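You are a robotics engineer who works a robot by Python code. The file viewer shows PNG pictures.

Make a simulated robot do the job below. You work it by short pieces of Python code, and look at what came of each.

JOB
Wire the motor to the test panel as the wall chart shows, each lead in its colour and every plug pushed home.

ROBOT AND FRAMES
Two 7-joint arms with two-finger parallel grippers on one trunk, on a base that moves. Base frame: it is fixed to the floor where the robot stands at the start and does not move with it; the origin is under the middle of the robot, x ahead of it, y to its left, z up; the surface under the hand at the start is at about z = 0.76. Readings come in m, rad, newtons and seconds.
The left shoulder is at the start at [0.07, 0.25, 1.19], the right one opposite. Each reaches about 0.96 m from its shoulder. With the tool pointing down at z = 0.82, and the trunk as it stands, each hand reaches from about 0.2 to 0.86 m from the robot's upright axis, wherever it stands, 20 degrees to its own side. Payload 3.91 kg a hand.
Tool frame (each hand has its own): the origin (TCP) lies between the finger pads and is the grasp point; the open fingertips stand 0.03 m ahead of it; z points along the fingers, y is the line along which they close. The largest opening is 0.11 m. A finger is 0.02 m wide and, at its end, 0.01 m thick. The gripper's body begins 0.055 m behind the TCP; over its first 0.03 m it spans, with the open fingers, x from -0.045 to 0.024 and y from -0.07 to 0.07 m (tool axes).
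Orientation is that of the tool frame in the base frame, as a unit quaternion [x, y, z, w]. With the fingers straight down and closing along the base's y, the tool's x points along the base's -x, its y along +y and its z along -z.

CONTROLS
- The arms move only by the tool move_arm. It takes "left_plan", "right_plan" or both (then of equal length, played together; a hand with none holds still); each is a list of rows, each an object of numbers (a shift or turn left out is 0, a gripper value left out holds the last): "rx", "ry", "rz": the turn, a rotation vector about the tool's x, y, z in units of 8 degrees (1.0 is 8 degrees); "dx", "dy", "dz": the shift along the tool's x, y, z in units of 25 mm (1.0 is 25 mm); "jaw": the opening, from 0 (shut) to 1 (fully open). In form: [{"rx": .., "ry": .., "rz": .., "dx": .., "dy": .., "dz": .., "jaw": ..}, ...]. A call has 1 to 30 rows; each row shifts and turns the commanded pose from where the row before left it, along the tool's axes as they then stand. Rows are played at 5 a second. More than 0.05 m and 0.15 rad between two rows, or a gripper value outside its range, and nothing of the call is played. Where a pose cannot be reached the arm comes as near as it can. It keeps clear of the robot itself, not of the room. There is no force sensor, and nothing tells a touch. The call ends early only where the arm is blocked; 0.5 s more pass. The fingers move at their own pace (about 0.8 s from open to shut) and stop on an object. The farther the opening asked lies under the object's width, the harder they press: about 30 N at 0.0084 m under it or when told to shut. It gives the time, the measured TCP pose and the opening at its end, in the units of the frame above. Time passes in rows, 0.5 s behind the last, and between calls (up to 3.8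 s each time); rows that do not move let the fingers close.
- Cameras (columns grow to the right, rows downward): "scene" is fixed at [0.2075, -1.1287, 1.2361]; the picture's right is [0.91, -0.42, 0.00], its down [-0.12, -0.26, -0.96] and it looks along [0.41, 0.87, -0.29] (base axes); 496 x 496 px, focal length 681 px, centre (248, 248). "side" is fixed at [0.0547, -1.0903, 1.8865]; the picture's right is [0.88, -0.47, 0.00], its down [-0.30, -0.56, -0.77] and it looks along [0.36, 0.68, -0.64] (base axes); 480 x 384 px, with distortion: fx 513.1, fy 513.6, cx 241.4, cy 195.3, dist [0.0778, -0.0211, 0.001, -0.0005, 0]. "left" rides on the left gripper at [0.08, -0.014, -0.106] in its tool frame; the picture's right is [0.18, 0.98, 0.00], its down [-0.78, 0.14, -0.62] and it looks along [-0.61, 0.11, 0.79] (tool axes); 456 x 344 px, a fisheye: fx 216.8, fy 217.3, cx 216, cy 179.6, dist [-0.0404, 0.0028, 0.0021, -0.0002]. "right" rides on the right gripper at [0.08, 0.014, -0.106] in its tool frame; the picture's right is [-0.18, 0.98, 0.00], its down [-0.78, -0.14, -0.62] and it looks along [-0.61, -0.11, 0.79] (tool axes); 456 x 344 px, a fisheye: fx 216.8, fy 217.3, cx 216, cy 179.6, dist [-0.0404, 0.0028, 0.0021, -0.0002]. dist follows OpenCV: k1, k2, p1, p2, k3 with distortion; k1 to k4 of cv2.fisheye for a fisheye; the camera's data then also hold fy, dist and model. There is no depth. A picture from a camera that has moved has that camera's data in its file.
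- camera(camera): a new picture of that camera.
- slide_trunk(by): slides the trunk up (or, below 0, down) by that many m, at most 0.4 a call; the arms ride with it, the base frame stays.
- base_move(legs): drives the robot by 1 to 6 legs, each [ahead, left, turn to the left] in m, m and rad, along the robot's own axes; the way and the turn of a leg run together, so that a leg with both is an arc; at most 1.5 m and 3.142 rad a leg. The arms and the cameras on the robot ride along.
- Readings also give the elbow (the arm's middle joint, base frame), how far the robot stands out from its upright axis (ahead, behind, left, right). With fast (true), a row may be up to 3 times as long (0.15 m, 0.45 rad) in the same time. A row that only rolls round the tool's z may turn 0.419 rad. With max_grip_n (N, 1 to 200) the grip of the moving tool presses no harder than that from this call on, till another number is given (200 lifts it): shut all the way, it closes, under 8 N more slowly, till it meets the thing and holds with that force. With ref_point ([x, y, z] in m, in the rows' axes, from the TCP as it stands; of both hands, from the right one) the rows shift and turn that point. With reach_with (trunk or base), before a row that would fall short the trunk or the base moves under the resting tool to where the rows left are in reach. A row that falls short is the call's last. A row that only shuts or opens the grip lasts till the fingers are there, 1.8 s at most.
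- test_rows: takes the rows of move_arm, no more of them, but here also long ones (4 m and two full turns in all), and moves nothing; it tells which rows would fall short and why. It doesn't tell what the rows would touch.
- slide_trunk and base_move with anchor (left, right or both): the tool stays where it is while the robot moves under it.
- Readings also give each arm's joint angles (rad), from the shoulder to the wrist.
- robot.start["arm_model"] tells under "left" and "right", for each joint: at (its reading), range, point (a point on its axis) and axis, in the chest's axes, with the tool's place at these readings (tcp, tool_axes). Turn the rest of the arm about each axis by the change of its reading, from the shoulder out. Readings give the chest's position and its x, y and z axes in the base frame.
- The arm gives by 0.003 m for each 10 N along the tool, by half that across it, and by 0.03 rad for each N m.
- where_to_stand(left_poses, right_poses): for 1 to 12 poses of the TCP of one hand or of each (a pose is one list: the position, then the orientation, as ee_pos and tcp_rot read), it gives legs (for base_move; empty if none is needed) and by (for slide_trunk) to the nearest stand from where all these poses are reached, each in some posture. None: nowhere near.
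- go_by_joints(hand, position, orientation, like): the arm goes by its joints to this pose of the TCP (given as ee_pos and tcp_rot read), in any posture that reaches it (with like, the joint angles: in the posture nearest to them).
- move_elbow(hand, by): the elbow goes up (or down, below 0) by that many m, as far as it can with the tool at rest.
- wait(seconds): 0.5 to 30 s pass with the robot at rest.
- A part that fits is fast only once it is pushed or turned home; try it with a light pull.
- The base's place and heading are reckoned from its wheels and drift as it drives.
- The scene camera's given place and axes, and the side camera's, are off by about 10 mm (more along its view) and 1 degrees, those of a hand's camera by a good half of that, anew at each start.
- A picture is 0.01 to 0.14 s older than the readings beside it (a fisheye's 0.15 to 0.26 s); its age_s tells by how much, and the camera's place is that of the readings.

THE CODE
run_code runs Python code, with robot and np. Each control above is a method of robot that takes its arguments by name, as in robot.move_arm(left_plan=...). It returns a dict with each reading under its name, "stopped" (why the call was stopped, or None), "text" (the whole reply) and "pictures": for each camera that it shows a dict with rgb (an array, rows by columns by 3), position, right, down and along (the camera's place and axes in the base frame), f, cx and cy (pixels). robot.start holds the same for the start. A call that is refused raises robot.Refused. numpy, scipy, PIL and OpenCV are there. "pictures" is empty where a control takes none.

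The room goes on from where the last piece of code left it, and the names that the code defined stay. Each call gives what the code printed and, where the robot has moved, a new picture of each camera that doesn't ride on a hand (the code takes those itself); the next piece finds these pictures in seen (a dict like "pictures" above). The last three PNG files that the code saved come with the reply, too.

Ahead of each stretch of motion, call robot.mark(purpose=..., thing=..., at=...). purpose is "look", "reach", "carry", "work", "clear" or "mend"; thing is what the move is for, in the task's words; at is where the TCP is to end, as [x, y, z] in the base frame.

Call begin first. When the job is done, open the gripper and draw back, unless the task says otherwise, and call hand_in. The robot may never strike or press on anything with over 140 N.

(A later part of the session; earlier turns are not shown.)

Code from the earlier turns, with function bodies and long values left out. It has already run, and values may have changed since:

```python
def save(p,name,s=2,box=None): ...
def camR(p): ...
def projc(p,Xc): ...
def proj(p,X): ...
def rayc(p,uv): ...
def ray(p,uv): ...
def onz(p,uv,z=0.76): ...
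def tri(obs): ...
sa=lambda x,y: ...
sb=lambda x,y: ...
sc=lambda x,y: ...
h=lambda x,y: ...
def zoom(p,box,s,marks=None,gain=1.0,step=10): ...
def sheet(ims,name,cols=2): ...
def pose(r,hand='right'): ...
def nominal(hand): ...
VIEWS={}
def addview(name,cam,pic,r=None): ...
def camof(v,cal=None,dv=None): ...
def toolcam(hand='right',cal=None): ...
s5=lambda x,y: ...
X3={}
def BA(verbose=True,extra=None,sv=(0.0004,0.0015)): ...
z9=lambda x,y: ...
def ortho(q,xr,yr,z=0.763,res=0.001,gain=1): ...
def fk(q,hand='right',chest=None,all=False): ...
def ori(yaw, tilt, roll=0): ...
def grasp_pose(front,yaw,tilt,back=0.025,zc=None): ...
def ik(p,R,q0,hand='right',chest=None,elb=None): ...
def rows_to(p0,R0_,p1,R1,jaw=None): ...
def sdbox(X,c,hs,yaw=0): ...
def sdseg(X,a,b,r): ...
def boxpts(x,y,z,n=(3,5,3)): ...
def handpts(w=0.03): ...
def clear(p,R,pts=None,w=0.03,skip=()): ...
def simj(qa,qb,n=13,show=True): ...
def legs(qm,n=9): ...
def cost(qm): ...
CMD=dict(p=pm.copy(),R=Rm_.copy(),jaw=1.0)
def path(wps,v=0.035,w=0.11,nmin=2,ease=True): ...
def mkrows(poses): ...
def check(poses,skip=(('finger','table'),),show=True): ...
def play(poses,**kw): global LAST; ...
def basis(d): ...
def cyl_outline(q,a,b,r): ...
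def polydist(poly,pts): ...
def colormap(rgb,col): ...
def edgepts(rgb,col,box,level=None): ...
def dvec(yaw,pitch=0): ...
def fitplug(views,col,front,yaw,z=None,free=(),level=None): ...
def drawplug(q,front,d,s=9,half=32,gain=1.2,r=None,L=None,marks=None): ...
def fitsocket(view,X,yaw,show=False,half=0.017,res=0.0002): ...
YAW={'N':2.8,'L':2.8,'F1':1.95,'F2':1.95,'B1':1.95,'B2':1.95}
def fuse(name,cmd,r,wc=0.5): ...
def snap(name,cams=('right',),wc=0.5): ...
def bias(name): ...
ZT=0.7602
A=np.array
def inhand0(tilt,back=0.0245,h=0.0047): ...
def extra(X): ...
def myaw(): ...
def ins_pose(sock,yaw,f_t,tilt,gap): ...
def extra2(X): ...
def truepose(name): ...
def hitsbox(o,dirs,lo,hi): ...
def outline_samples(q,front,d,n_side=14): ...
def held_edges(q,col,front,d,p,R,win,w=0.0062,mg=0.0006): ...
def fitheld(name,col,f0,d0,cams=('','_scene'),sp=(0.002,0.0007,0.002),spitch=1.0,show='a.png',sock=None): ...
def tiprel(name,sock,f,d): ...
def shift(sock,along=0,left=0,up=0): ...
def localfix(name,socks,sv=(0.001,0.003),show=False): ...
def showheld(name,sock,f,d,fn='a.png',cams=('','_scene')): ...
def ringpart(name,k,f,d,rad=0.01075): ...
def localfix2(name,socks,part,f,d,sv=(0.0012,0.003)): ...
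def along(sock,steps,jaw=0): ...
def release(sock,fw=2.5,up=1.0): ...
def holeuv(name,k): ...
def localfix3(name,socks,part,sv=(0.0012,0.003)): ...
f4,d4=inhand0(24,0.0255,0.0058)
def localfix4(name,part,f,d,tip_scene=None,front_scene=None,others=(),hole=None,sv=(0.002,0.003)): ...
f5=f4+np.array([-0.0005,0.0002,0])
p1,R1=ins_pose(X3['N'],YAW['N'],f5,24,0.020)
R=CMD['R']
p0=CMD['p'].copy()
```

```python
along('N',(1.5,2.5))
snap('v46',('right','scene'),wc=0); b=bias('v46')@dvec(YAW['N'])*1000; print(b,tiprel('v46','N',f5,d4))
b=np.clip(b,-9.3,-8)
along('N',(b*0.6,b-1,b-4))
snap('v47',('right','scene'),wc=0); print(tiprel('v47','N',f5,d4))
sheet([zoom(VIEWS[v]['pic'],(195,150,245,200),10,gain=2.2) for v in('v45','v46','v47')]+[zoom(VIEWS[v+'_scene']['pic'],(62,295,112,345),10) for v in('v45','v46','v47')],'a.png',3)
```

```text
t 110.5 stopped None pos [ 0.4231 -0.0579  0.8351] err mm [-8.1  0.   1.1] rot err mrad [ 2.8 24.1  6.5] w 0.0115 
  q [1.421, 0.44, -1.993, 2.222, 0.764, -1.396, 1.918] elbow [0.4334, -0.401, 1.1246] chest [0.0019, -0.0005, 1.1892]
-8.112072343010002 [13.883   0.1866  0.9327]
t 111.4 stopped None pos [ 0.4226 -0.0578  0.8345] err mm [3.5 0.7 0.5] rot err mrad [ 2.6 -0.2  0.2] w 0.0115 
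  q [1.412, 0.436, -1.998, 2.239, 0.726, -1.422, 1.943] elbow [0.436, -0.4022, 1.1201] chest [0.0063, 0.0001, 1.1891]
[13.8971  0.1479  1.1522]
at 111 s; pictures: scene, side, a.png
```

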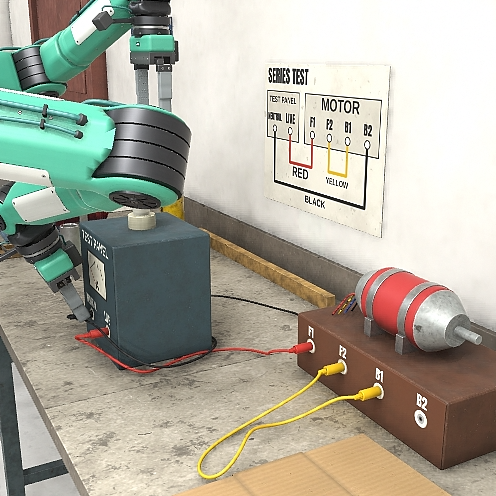

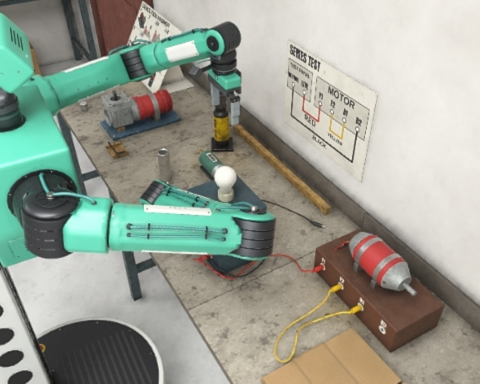

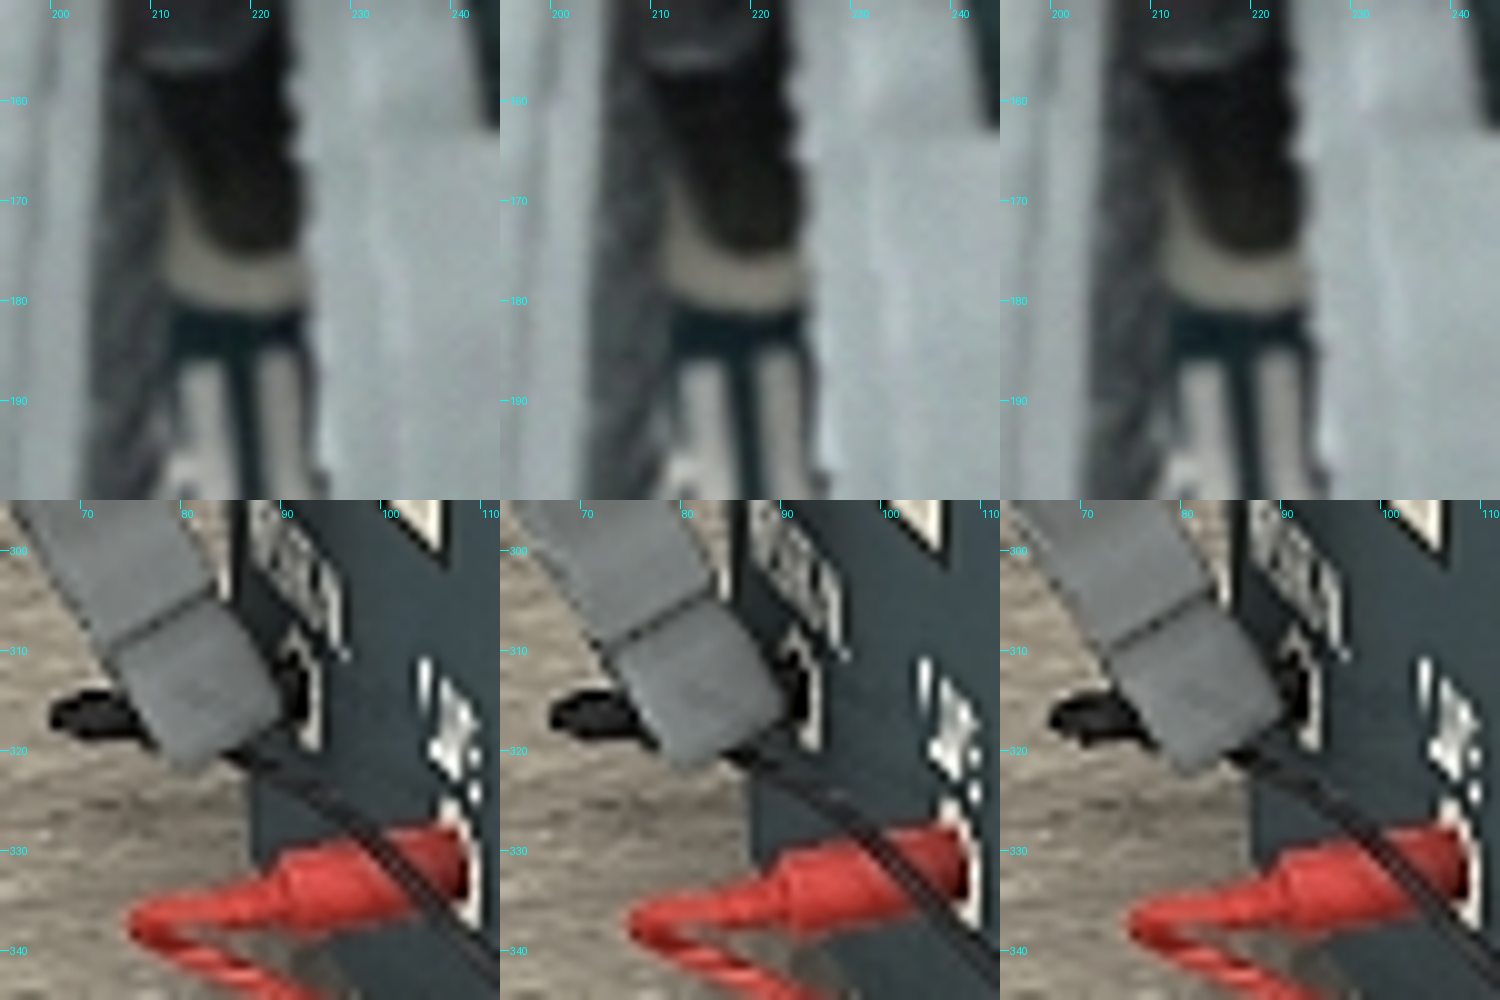

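```python
p0=CMD['p'].copy(); R=CMD['R']
rel=[(p0+shift('N',3),R,0.18),(p0+shift('N',3),R,0.18),(p0+shift('N',1,0,9),R,0.18),(p0+shift('N',-3,0,24),R,0.2),(p0+shift('N',-10,0,40),R,0.27),(p0+shift('N',-16,0,50),R,0.27)]
robot.mark(purpose='clear',thing='black plug in socket NEUTRAL',at=[float(v) for v in rel[-1][0]])
play(rel); snap('v48',('right','scene','side'))
sheet([drawplug(camof('v48_scene'),X3['N'],dvec(YAW['N']),half=30,s=11,gain=1.3),zoom(VIEWS['v48']['pic'],(110,80,270,200),5,gain=1.8)],'a.png')
xk2=fitplug(['v48_side'],'k',(0.832,-0.157),-52.5)
drawplug(camof('v48_side'),xk2[:3],dvec(xk2[3]),half=25,s=12,gain=1).save('b.png')
pg,Rg=grasp_pose((0.8325,-0.1575),-53,20,back=0.0245,zc=ZT)
ps=path([(A([0.40,-0.15,0.89]),ori(2,18),0.27),(A([0.40,-0.23,0.892]),ori(2,15),0.27),(A([0.45,-0.30,0.90]),ori(0,14),0.27),(A([0.58,-0.315,0.925]),ori(-5,16),0.27),(A([0.735,-0.24,0.945]),ori(-22,19),0.27),(pg+[-0.004,-0.008,0.10],ori(-46,20),0.27),(pg+[0,0,0.035],Rg,0.27)],v=0.036,w=0.125); check(ps+[(pg+[0,0,0.017],Rg,0.27),(pg,Rg,0.27)])
print(robot.test_rows(right_plan=mkrows(ps+[(pg,Rg,0.27)]))['text'])
```

```text
t 113.7 stopped None pos [ 0.4042 -0.0587  0.8853] err mm [1.1 0.5 1.3] rot err mrad [ 2.9  3.7 -1.8] w 0.03 
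  q [1.496, 0.436, -1.939, 2.339, 0.838, -1.491, 1.974] elbow [0.4394, -0.4031, 1.1546] chest [0.0041, -0.001, 1.1872]
plug [  0.8318  -0.161    0.7662 -57.5534   0.006    0.0268   0.    ] rms 0.49 59
[ 0.402 -0.074  0.885] [ 1.5   0.48 -1.95  2.35  0.84 -1.47  1.95] 0.0 elb [ 0.44 -0.42  1.15] [(0.027, 'finger', 'panel'), (0.028, 'block', 'panel')]
[ 0.401 -0.108  0.888] [ 1.52  0.59 -1.97  2.39  0.87 -1.42  1.89] 0.0 elb [ 0.42 -0.46  1.16] [(0.029, 'block', 'panel'), (0.031, 'finger', 'panel')]
[ 0.4   -0.142  0.89 ] [ 1.55  0.71 -1.99  2.42  0.9  -1.37  1.81] 0.0 elb [ 0.39 -0.5   1.17] [(0.028, 'block', 'panel'), (0.035, 'finger', 'panel')]
[ 0.4   -0.177  0.891] [ 1.57  0.83 -2.01  2.44  0.92 -1.32  1.71] 0.0 elb [ 0.36 -0.53  1.18] [(0.028, 'block', 'panel'), (0.037, 'finger', 'panel')]
[ 0.4   -0.211  0.891] [ 1.6   0.95 -2.04  2.45  0.94 -1.28  1.6 ] 0.0 elb [ 0.32 -0.57  1.19] [(0.029, 'block', 'panel'), (0.039, 'finger', 'panel')]
[ 0.402 -0.244  0.893] [ 1.63  1.06 -2.06  2.45  0.97 -1.24  1.49] 0.0 elb [ 0.29 -0.59  1.19] [(0.036, 'block', 'panel'), (0.046, 'body', 'panel')]
[ 0.421 -0.277  0.896] [ 1.66  1.15 -2.06  2.39  1.03 -1.2   1.35] 0.0 elb [ 0.25 -0.61  1.2 ] [(0.033, 'body', 'panel'), (0.059, 'block', 'panel')]
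[ 0.447 -0.299  0.9  ] [ 1.69  1.18 -2.05  2.32  1.1  -1.18  1.24] 0.0 elb [ 0.24 -0.61  1.2 ] [(0.041, 'body', 'panel'), (0.081, 'block', 'panel')]
[ 0.475 -0.306  0.905] [ 1.7   1.16 -2.04  2.24  1.14 -1.17  1.21] 0.0 elb [ 0.25 -0.61  1.2 ] [(0.048, 'body', 'panel'), (0.089, 'block', 'panel')]
[ 0.509 -0.311  0.912] [ 1.71  1.12 -2.02  2.16  1.19 -1.16  1.17] 0.0 elb [ 0.26 -0.6   1.21] [(0.052, 'body', 'panel'), (0.093, 'cam', 'panel')]
[ 0.545 -0.314  0.919] [ 1.72  1.07 -2.    2.06  1.24 -1.15  1.14] 0.0 elb [ 0.28 -0.59  1.21] [(0.057, 'body', 'panel'), (0.089, 'cam', 'panel')]
[ 0.579 -0.315  0.925] [ 1.72  1.02 -1.98  1.96  1.28 -1.14  1.11] 0.0 elb [ 0.3  -0.58  1.21] [(0.06, 'body', 'panel'), (0.083, 'cam', 'panel')]
[ 0.611 -0.311  0.93 ] [ 1.71  0.95 -1.96  1.86  1.3  -1.15  1.13] 0.0 elb [ 0.32 -0.57  1.22] [(0.057, 'body', 'panel'), (0.074, 'cam', 'panel')]
[ 0.644 -0.299  0.935] [ 1.71  0.87 -1.95  1.76  1.32 -1.16  1.17] 0.0 elb [ 0.34 -0.55  1.22] [(0.048, 'body', 'panel'), (0.06, 'cam', 'panel')]
[ 0.676 -0.282  0.94 ] [ 1.7   0.79 -1.93  1.66  1.34 -1.17  1.21] 0.0 elb [ 0.37 -0.52  1.22] [(0.044, 'cam', 'panel'), (0.054, 'body', 'panel')]
[ 0.705 -0.262  0.943] [ 1.69  0.7  -1.92  1.55  1.35 -1.19  1.25] 0.0 elb [ 0.39 -0.49  1.22] [(0.036, 'cam', 'panel'), (0.06, 'cam', 'bulb')]
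[ 0.732 -0.242  0.945] [ 1.68  0.61 -1.91  1.45  1.37 -1.2   1.28] 0.0 elb [ 0.41 -0.46  1.22] [(0.036, 'cam', 'panel'), (0.056, 'cam', 'bulb')]
[ 0.757 -0.22   0.941] [ 1.65  0.51 -1.9   1.32  1.38 -1.23  1.36] 0.0 elb [ 0.43 -0.43  1.21] [(0.035, 'cam', 'panel'), (0.068, 'cam', 'bulb')]
[ 0.782 -0.19   0.93 ] [ 1.62  0.38 -1.89  1.16  1.39 -1.25  1.43] 0.0 elb [ 0.45 -0.38  1.2 ] [(0.053, 'cam', 'panel'), (0.083, 'cam', 'bulb')]
[ 0.802 -0.162  0.913] [ 1.57  0.26 -1.89  0.99  1.4  -1.26  1.49] 0.0 elb [ 0.47 -0.34  1.18] [(0.078, 'cam', 'panel'), (0.102, 'finger', 'mbox')]
[ 0.813 -0.146  0.893] [ 1.53  0.17 -1.89  0.84  1.4  -1.28  1.55] 0.0 elb [ 0.47 -0.3   1.17] [(0.083, 'finger', 'lath'), (0.086, 'fore', 'bulb')]
[ 0.816 -0.14   0.865] [ 1.48  0.12 -1.9   0.74  1.4  -1.26  1.58] 0.0 elb [ 0.47 -0.28  1.15] [(0.058, 'finger', 'lath'), (0.067, 'fore', 'bulb')]
[ 0.817 -0.138  0.839] [ 1.44  0.07 -1.9   0.66  1.4  -1.24  1.6 ] 0.0 elb [ 0.47 -0.26  1.13] [(0.04, 'finger', 'lath'), (0.049, 'fore', 'bulb')]
[ 0.817 -0.137  0.827] [ 1.41  0.06 -1.91  0.62  1.39 -1.24  1.6 ] 0.0 elb [ 0.47 -0.25  1.12] [(0.033, 'finger', 'lath'), (0.042, 'fore', 'bulb')]
[ 0.817 -0.137  0.809] [ 1.38  0.03 -1.91  0.57  1.39 -1.21  1.59] 0.0 elb [ 0.47 -0.25  1.11] [(0.027, 'finger', 'lath'), (0.032, 'fore', 'bulb')]
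[ 0.817 -0.137  0.792] [ 1.35  0.01 -1.91  0.51  1.39 -1.19  1.56] 0.0 elb [ 0.46 -0.24  1.1 ] [(0.023, 'fore', 'bulb'), (0.026, 'finger', 'lath')]
26 rows; worst (0.023, 'fore', 'bulb')
every row is in reach
at 114 s; pictures: scene, side, a.png, b.png
```

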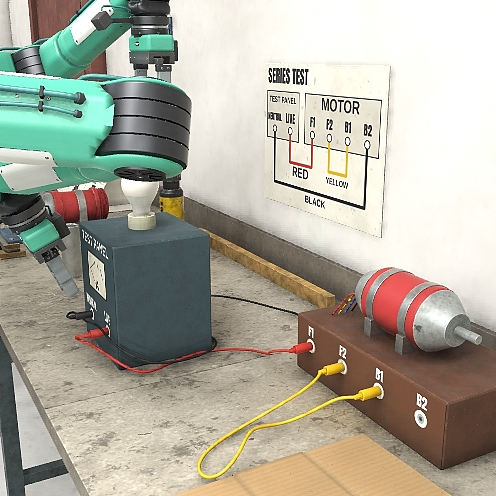

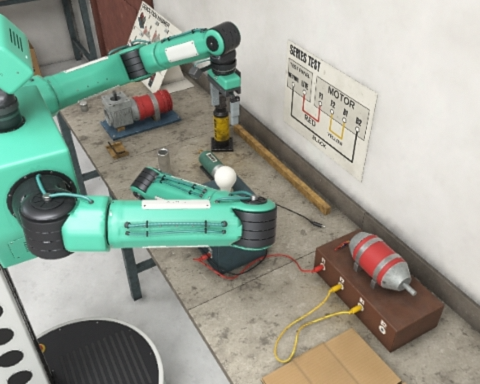

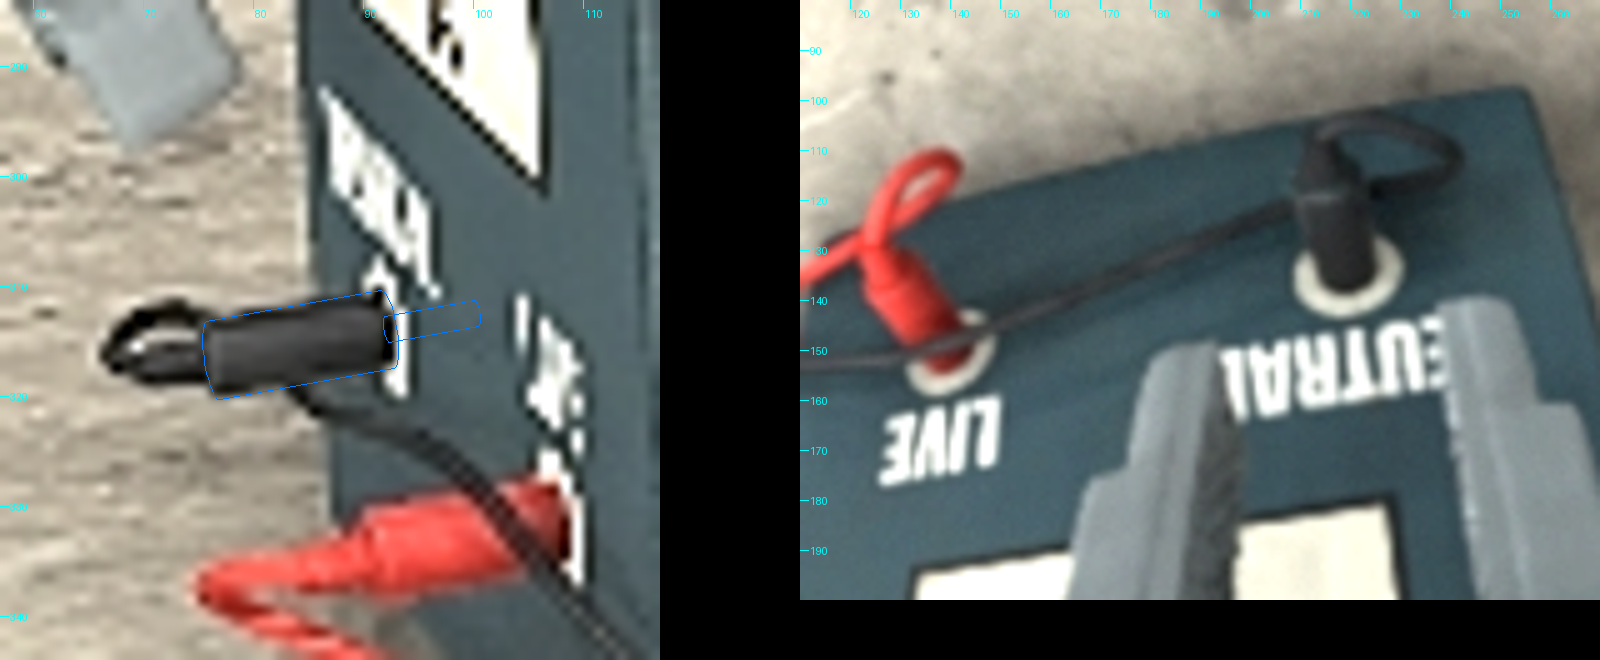

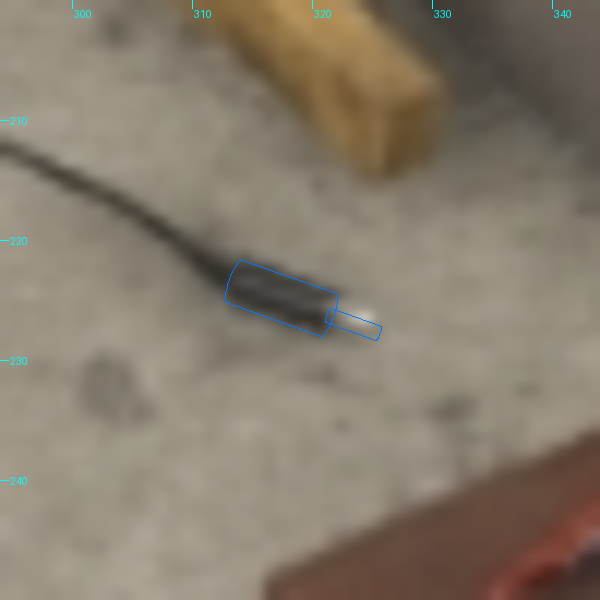

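```python
pg,Rg=grasp_pose((0.8322,-0.158),-50,20,back=0.0245,zc=ZT)
robot.mark(purpose='reach',thing='black lead, second plug',at=[float(v) for v in pg])
ps=path([(A([0.40,-0.15,0.89]),ori(2,18),0.27),(A([0.40,-0.23,0.892]),ori(2,15),0.27),(A([0.45,-0.30,0.90]),ori(0,14),0.27),(A([0.58,-0.315,0.925]),ori(-5,16),0.27),(A([0.735,-0.24,0.945]),ori(-22,19),0.27),(pg+[-0.004,-0.008,0.10],ori(-44,20),0.27),(pg+[0,0,0.035],Rg,0.27)],v=0.036,w=0.125)
play(ps); snap('v49',('right','scene','side'))
x=fitplug(['v49'],'k',(0.8322,-0.158),-54)
sheet([drawplug(camof('v49'),x[:3],dvec(x[3]),half=45,s=7),zoom(VIEWS['v49']['pic'],(0,0,456,344),2,step=50)],'a.png')
check(path([(pg,Rg,0.27)],v=0.015))
save(robot.camera(camera='left')['pictures']['left'],'l.png',2)
```

```text
t 119.4 stopped None pos [ 0.8156 -0.1405  0.8271] err mm [-0.3 -1.9  0.3] rot err mrad [-0.3  0.8 -3.9] w 0.03 
  q [1.424, 0.086, -1.911, 0.67, 1.388, -1.216, 1.581] elbow [0.4655, -0.2674, 1.1281] chest [0.0071, -0.0006, 1.1914]
plug [  0.8334  -0.1609   0.7662 -55.946    0.006    0.0268   0.    ] rms 0.23 132
[ 0.816 -0.139  0.822] [ 1.41  0.07 -1.91  0.65  1.39 -1.21  1.57] 0.0 elb [ 0.47 -0.26  1.12] [(0.032, 'finger', 'lath'), (0.044, 'fore', 'bulb')]
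[ 0.816 -0.139  0.812] [ 1.4   0.06 -1.91  0.62  1.39 -1.2   1.56] 0.0 elb [ 0.47 -0.26  1.11] [(0.028, 'finger', 'lath'), (0.039, 'fore', 'bulb')]
[ 0.816 -0.139  0.802] [ 1.38  0.05 -1.91  0.6   1.38 -1.18  1.55] 0.0 elb [ 0.47 -0.25  1.11] [(0.027, 'finger', 'lath'), (0.035, 'fore', 'bulb')]
[ 0.816 -0.139  0.795] [ 1.37  0.04 -1.92  0.57  1.38 -1.18  1.55] 0.0 elb [ 0.47 -0.25  1.1 ] [(0.027, 'finger', 'lath'), (0.031, 'fore', 'bulb')]
[ 0.816 -0.139  0.792] [ 1.36  0.04 -1.92  0.56  1.38 -1.17  1.54] 0.0 elb [ 0.46 -0.25  1.1 ] [(0.027, 'finger', 'lath'), (0.03, 'fore', 'bulb')]
5 rows; worst (0.027, 'finger', 'lath')
at 119 s; pictures: scene, side, a.png, l.png
```

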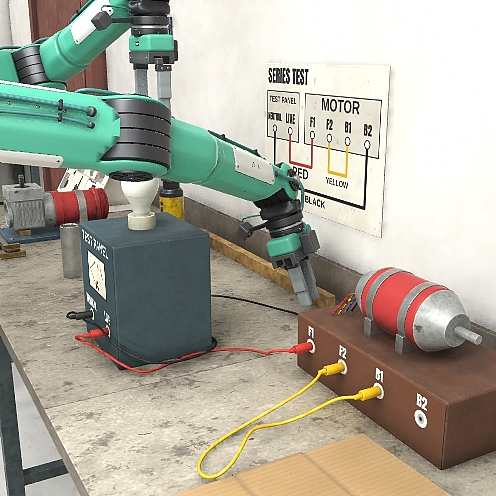

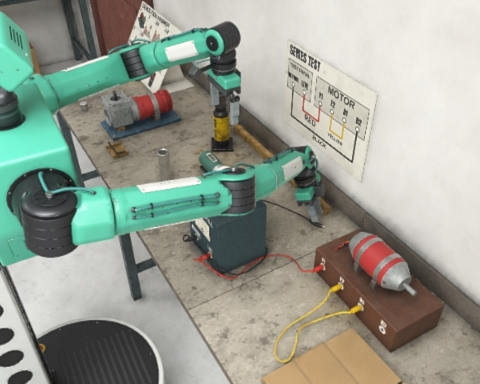

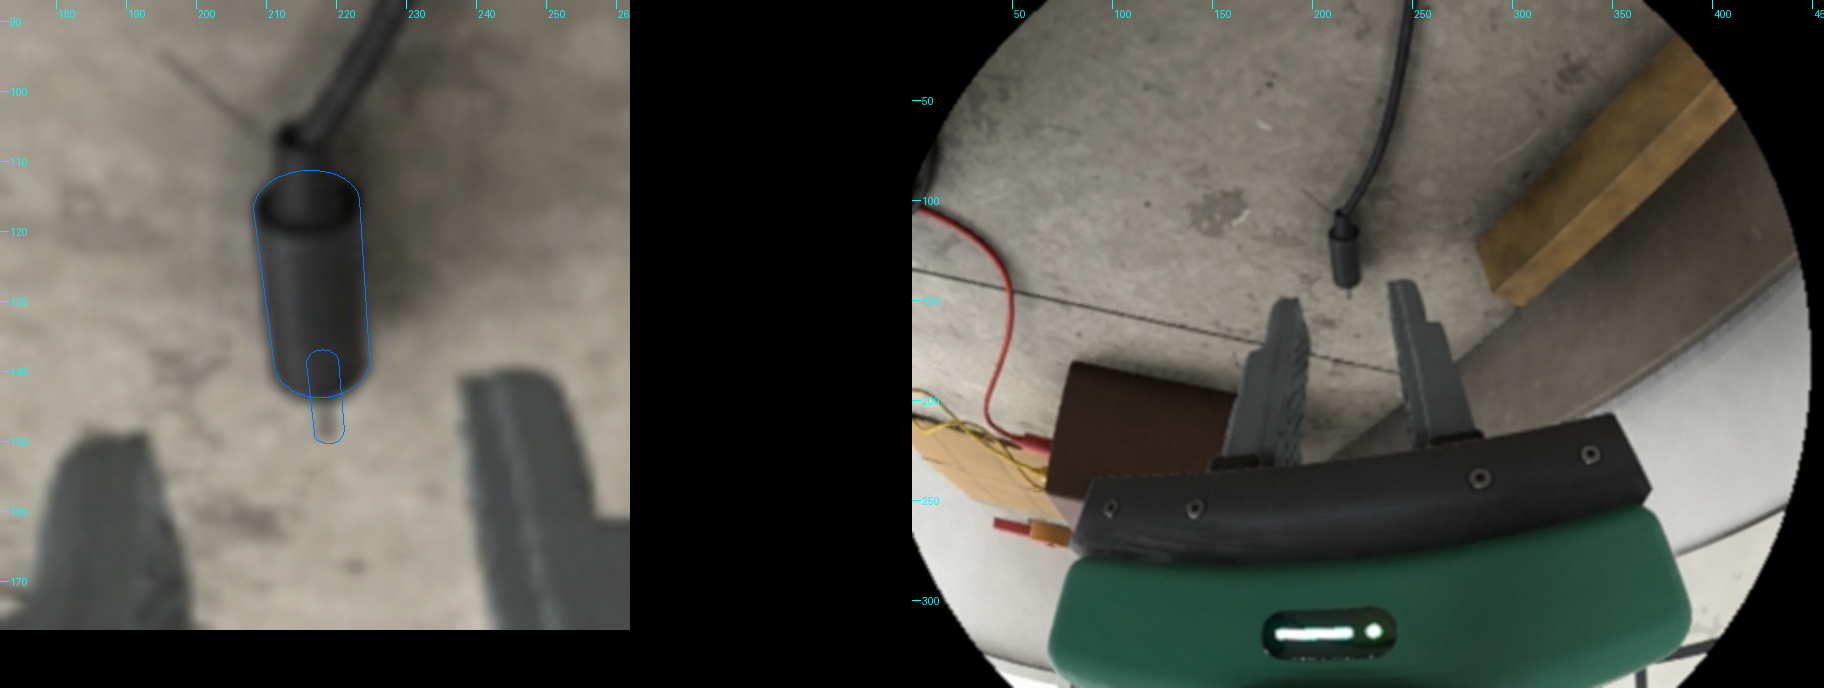

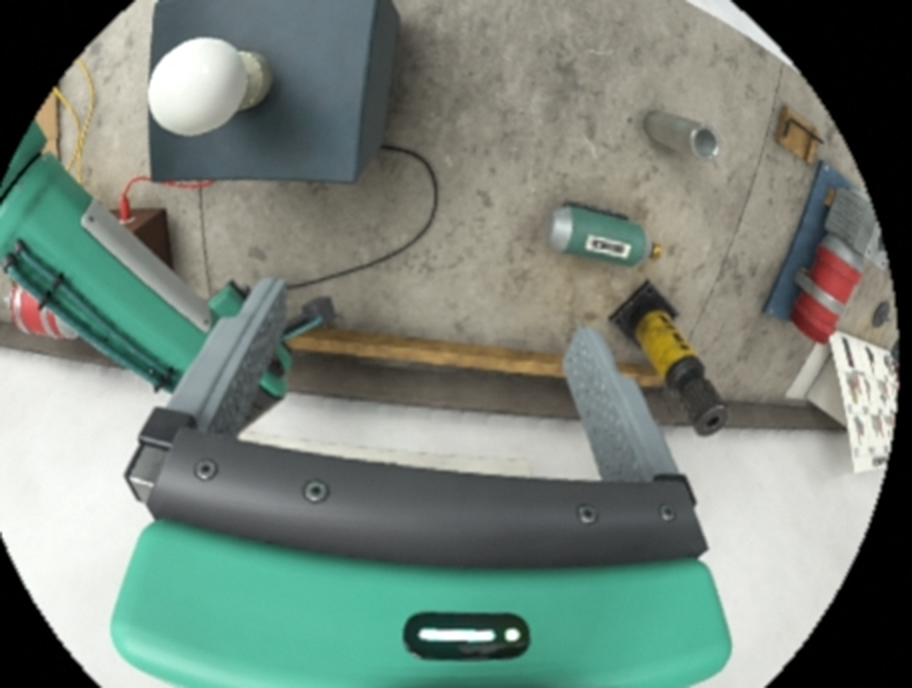

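```python
pg,Rg=grasp_pose((0.8338,-0.1615),-54,20,back=0.0245,zc=ZT-0.0001); pg=pg-bias('v49')*[1,1,0]; print(pg)
ps=path([(pg,Rg,0.23)],v=0.014); check(ps,show=False)
play(ps+[(pg,Rg,0.0)]); snap('v50',('right','scene','side'),wc=0)
p,R=truepose('v50'); f6,d6=inhand0(20,0.025,0.0062); print(f6,d6)
sheet([drawplug(camof('v50'),p+R@f6,R@d6,half=35,s=10,gain=2),zoom(VIEWS['v50']['pic'],(183,127,253,197),10,gain=2)],'a.png')
```

```text
[ 0.819  -0.14    0.7917]
5 rows; worst (0.022, 'fore', 'bulb')
t 121.2 stopped None pos [ 0.8193 -0.14    0.7934] err mm [0.3 0.  1.7] rot err mrad [-2.2  5.1 -0.3] w 0.0113 
  q [1.347, 0.003, -1.894, 0.482, 1.382, -1.197, 1.559] elbow [0.4592, -0.2313, 1.0984] chest [0.0068, -0.0004, 1.1914]
[-0.0156  0.      0.0327] [-0.9397  0.      0.342 ]
at 121 s; pictures: scene, side, a.png
```

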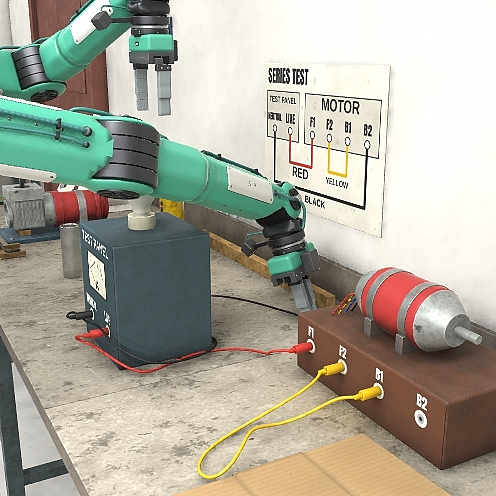

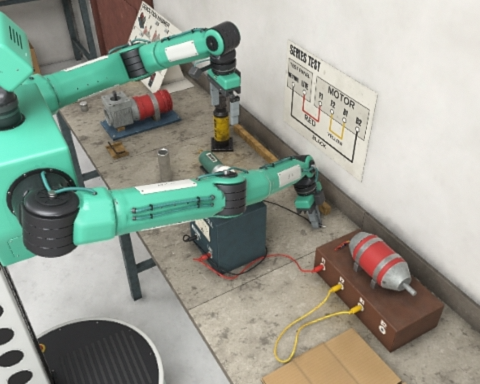

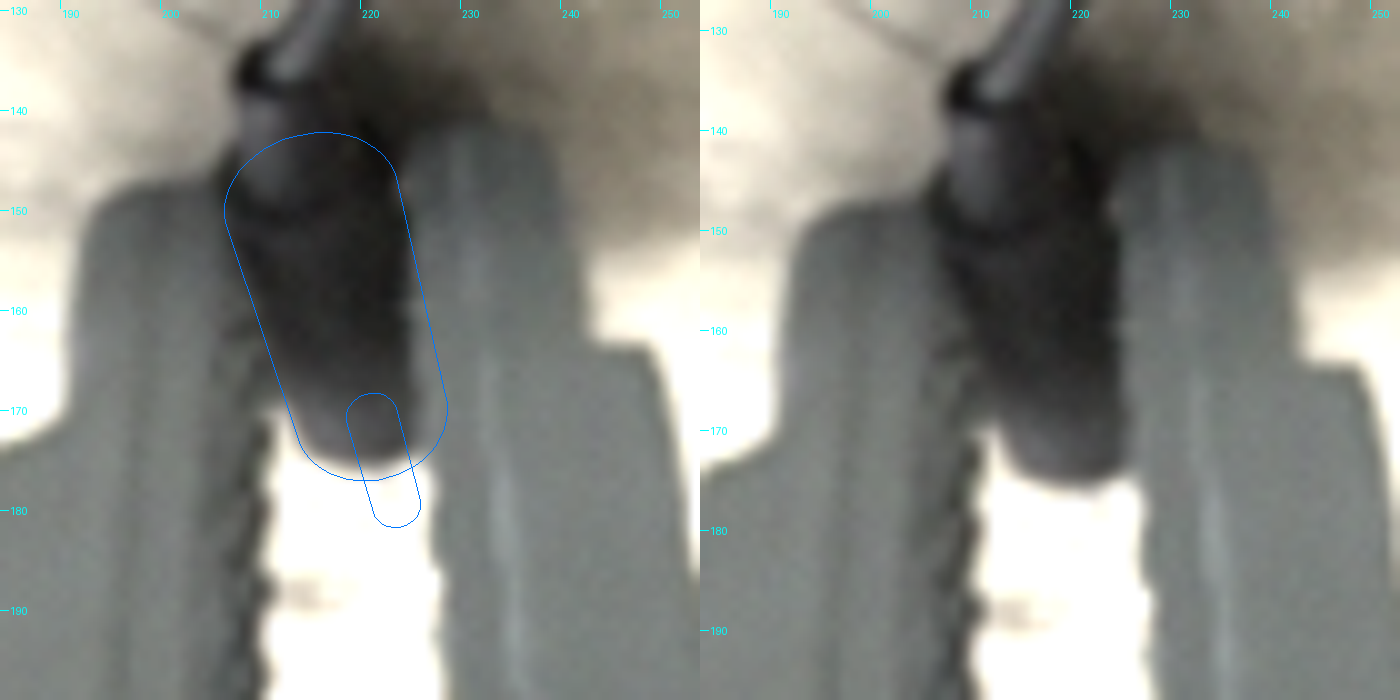

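```python
f6,d6=inhand0(20,0.0242,0.0057); f6[1]=-0.0002
pF,RF=ins_pose(X3['B2'],YAW['B2'],f6,20,0.0)
robot.mark(purpose='carry',thing='black lead, second plug, to socket B2',at=[float(v) for v in pF])
p1,R1=ins_pose(X3['B2'],YAW['B2'],f6,20,0.022)
ps=path([(CMD['p']+[-0.004,-0.008,0.10],ori(-46,20),0),(A([0.735,-0.245,0.945]),ori(-24,19),0),(A([0.635,-0.36,0.925]),ori(-15,19),0),(A([0.61,-0.52,0.89]),ori(-2,20),0),(p1+shift('B2',-32,0,6),R1,0),(p1,R1,0)],v=0.032,w=0.125); check(ps,show=False)
print(robot.test_rows(right_plan=mkrows(ps))['text'])
play(ps); snap('v51',('right','scene','side')); localfix4('v51','B2',f6,d6,sv=(0.001,0.003)); showheld('v51','B2',f6,d6)
save(VIEWS['v51']['pic'],'r.png',2)
```

```text
23 rows; worst (0.029, 'finger', 'mbox')
every row is in reach
t 126.3 stopped None pos [ 0.6709 -0.5768  0.8358] err mm [-1.2 -2.2  0.3] rot err mrad [ 0.6  3.3 -2. ] w 0.0113 
  q [1.546, 1.101, -2.016, 1.253, 1.672, -0.777, 0.115] elbow [0.2687, -0.5973, 1.1774] chest [0.0045, -0.0007, 1.1884]
  dv [ 0.1   0.45  0.14  0.11 -0.08  0.19] res(sigma) [0.1 0. ] true-cmd [-0.48 -0.64  0.29] tip [-8.58 -0.61  0.17]
tip rel [-8.58 -0.61  0.17]
at 126 s; pictures: scene, side, a.png, r.png
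```

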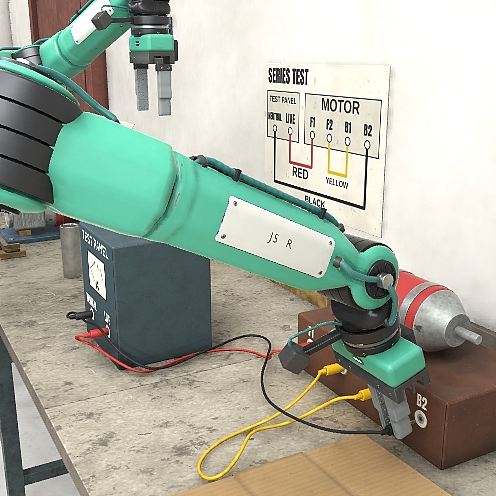

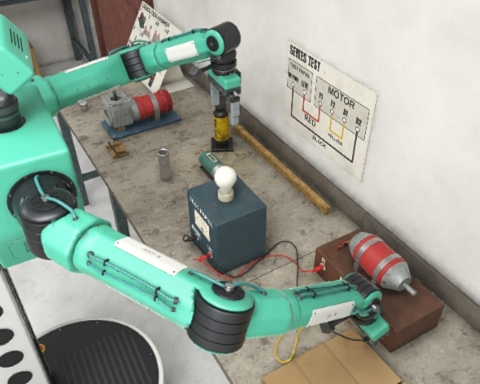

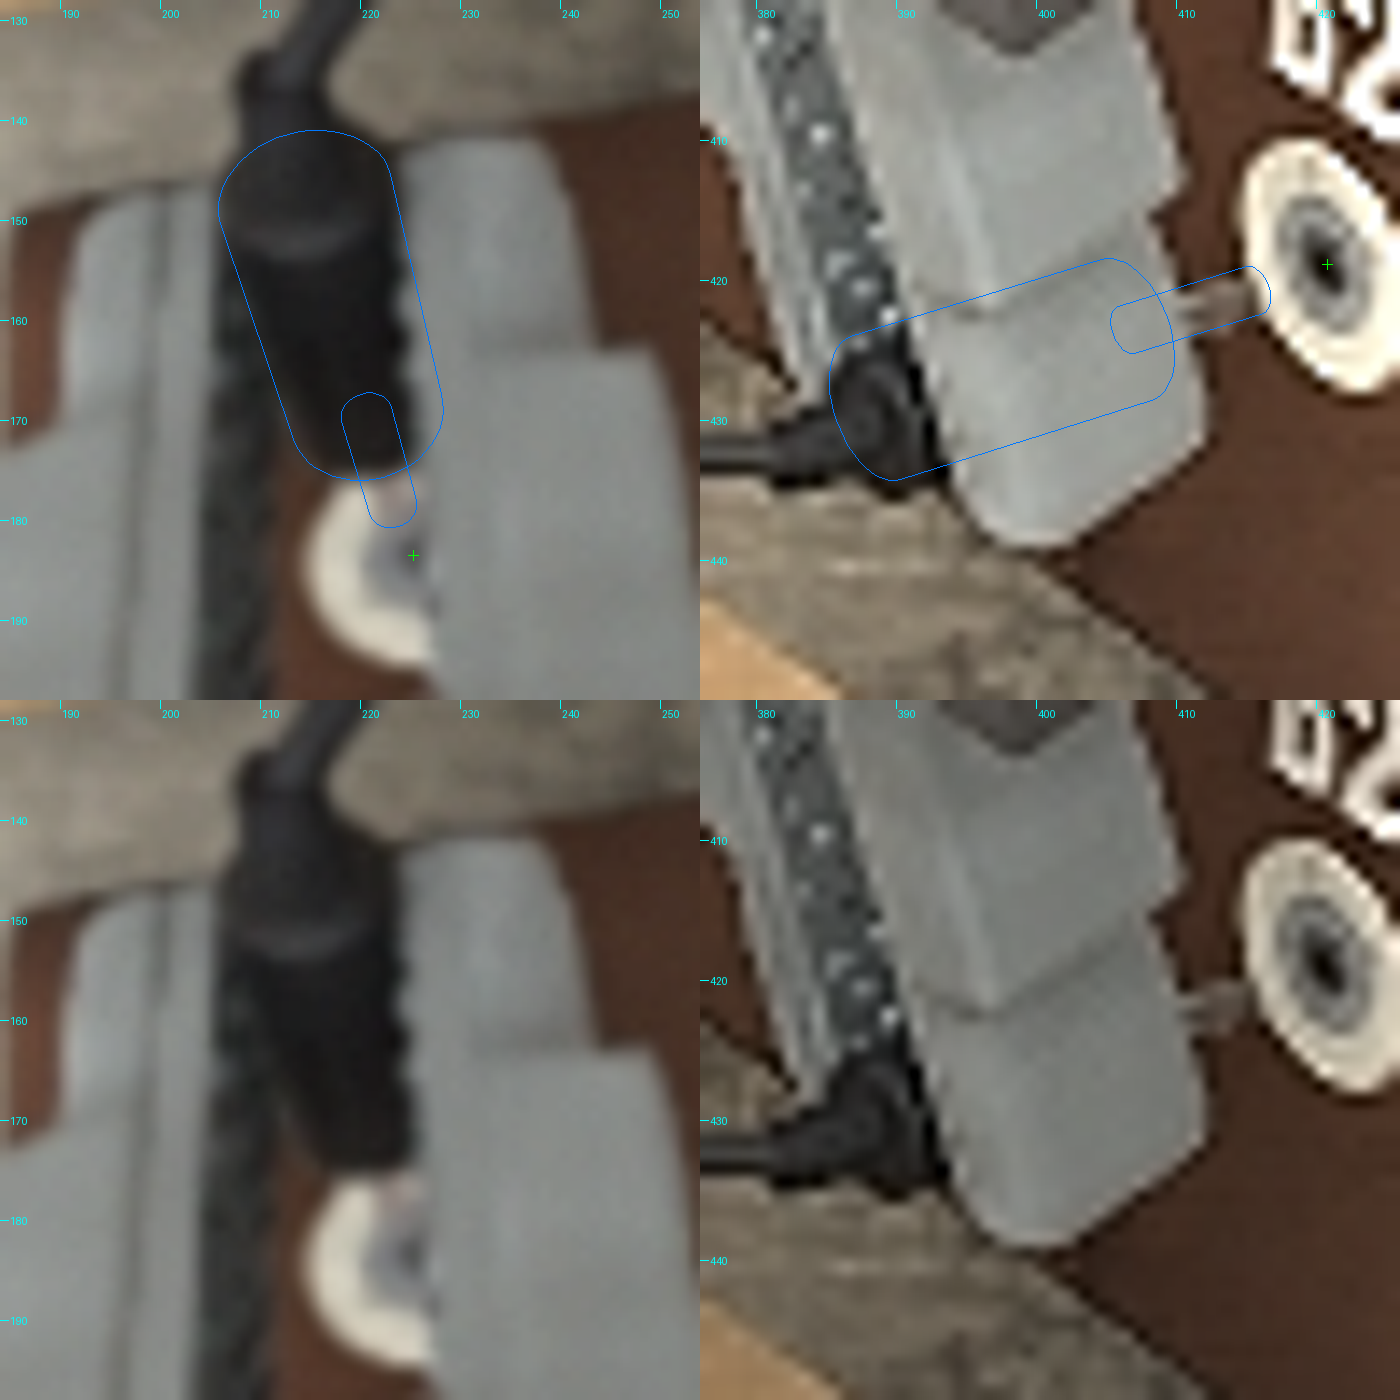

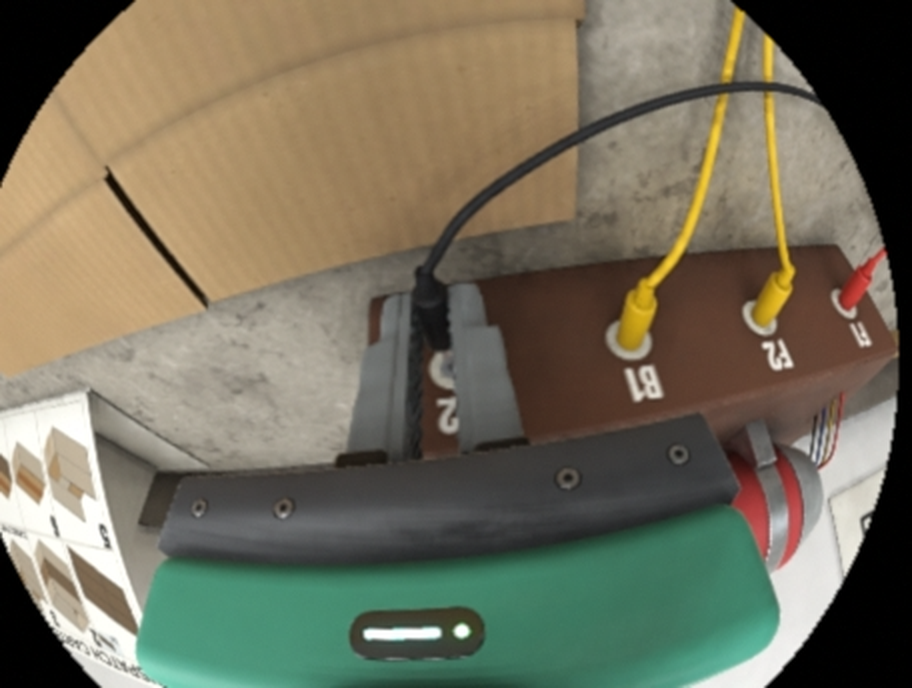

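```python
p,R=truepose('v51'); fs=proj(camof('v51_scene'),p+R@f6)[0]+[0,0.1]
localfix4('v51','B2',f6,d6,front_scene=fs,hole=(226.8,183.6))
t=tiprel('v51','B2',f6,d6); dl,du=-0.1-t[1],-0.1-t[2]; print(dl,du)
R=CMD['R']; p0=CMD['p'].copy()
robot.mark(purpose='work',thing='push the black plug home in socket B2',at=[float(v) for v in p0+shift('B2',23,dl,du)])
play([(p0+shift('B2',s,dl*k,du*k),R,0) for s,k in((2,0.7),(4.5,1),(6.5,1))])
snap('v52',('right','scene')); localfix4('v52','B2',f6,d6,sv=(0.001,0.003)); showheld('v52','B2',f6,d6)
```

```text
dv [-0.88 -0.67  0.56 -0.07  0.3  -0.18] res(sigma) [-0.2 -0.2 -0.1  0.7] true-cmd [-1.46 -1.75  0.71] tip [-9.61 -1.71  0.57]
1.6096124342931666 -0.6739414459787761
t 127.9 stopped None pos [ 0.6777 -0.574   0.8351] err mm [-0.8 -1.2  0.3] rot err mrad [ 0.6  3.3 -2. ] w 0.0113 
  q [1.541, 1.082, -2.007, 1.232, 1.677, -0.784, 0.115] elbow [0.2744, -0.5957, 1.1745] chest [0.0046, -0.0006, 1.1884]
  dv [ 0.08 -0.48  0.18 -0.11 -0.08 -0.18] res(sigma) [-0.1  0. ] true-cmd [-0.32 -1.07  0.31] tip [-1.93  0.54 -0.47]
tip rel [-1.93  0.54 -0.47]
at 128 s; pictures: scene, side, a.png
```

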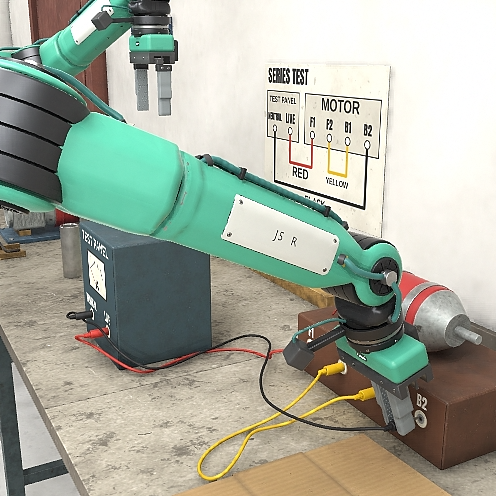

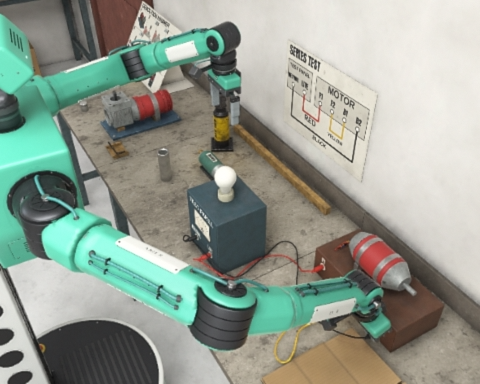

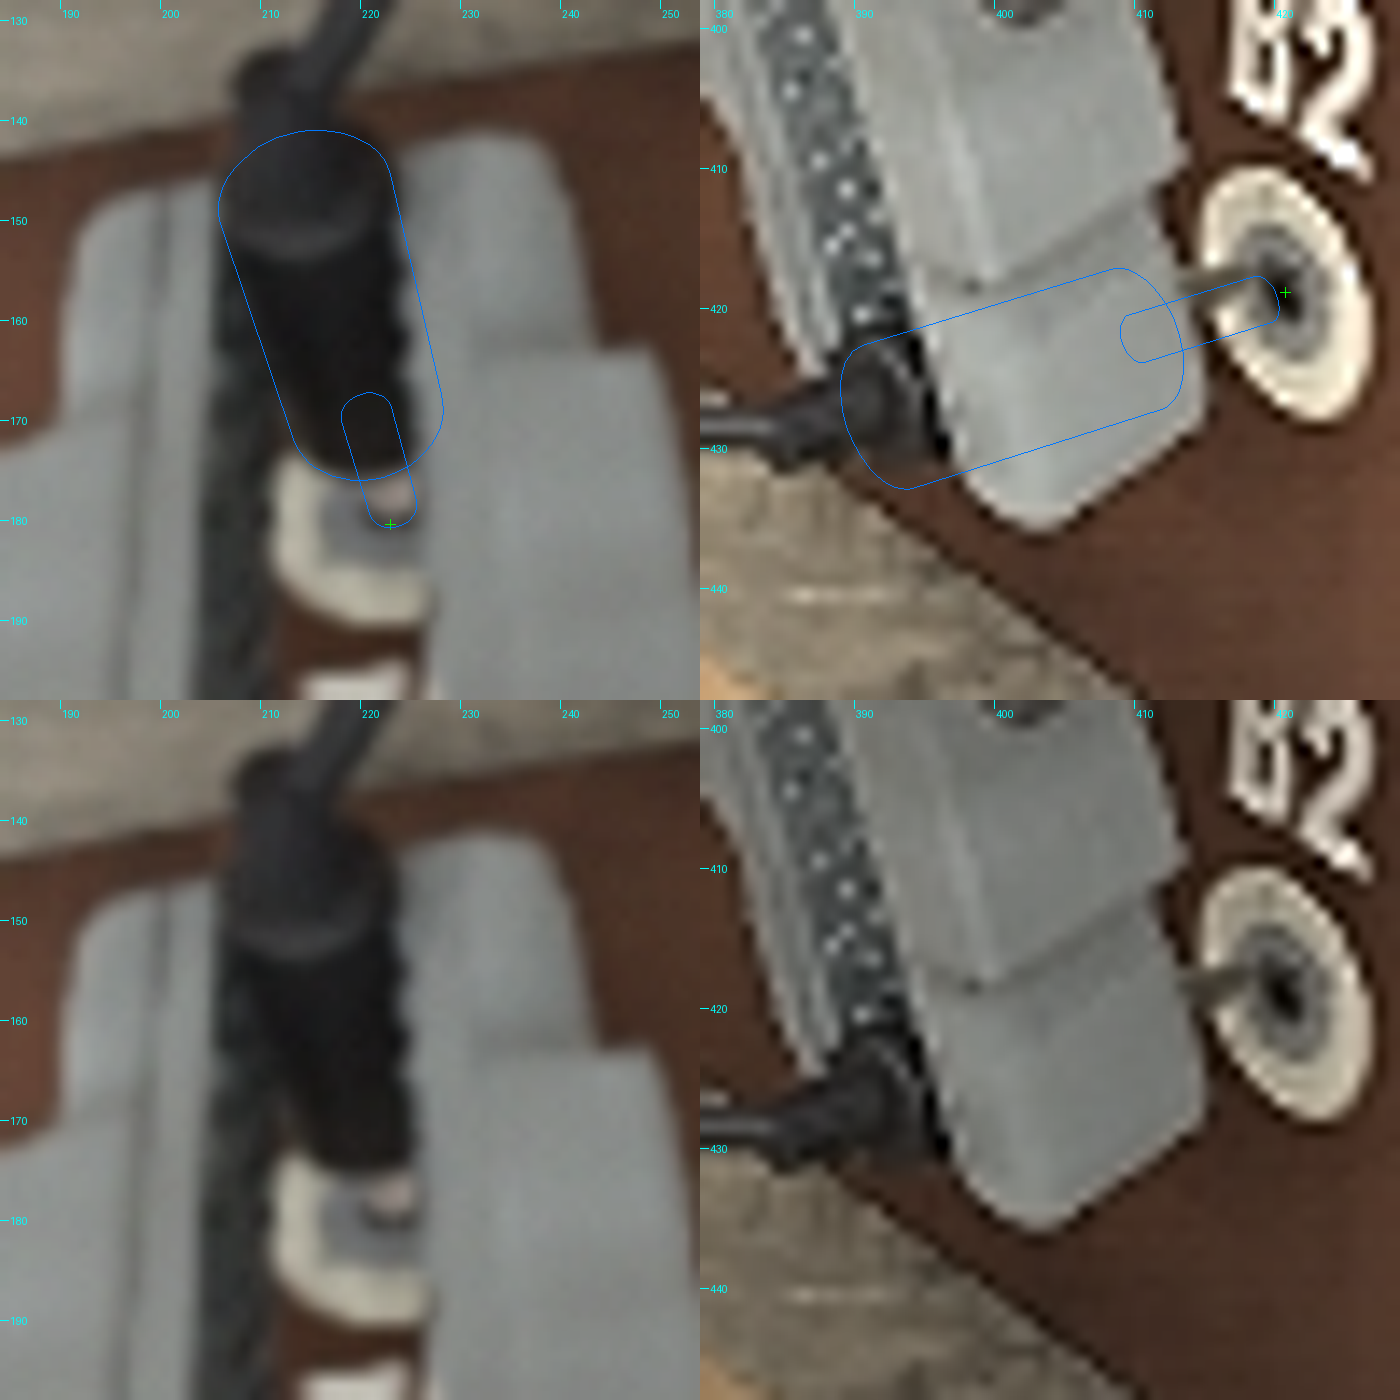

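```python
p,R=truepose('v52'); fs=proj(camof('v52_scene'),p+R@f6)[0]+[-0.3,-1.3]
localfix4('v52','B2',f6,d6,front_scene=fs,hole=(223.3,179.2))
t=tiprel('v52','B2',f6,d6); dl,du=-0.1-t[1],0.0-t[2]; print(dl,du)
assert abs(dl)<1.3 and abs(du)<1.5
R=CMD['R']; p0=CMD['p'].copy()
play([(p0+shift('B2',s,dl,du),R,0) for s in(0.7,2.5,5.5,8)])
snap('v53',('right','scene')); showheld('v53','B2',f6,d6)
```

```text
dv [-0.75 -0.74  1.93 -0.05  0.1  -0.17] res(sigma) [-0.2 -0.2 -0.1  0.7] true-cmd [-1.15 -1.33  2.07] tip [-2.77  0.3   1.28]
-0.4047101089484677 -1.281250872740225
t 129.0 stopped None pos [ 0.6833 -0.5746  0.8349] err mm [-3.2 -1.6  1.4] rot err mrad [ 0.9  7.3 -3.9] w 0.0113 
  q [1.529, 1.063, -1.998, 1.199, 1.691, -0.789, 0.099] elbow [0.2818, -0.5923, 1.1715] chest [0.0041, -0.0006, 1.1885]
tip rel [ 4.71  0.32 -1.5 ]
at 129 s; pictures: scene, side, a.png
```

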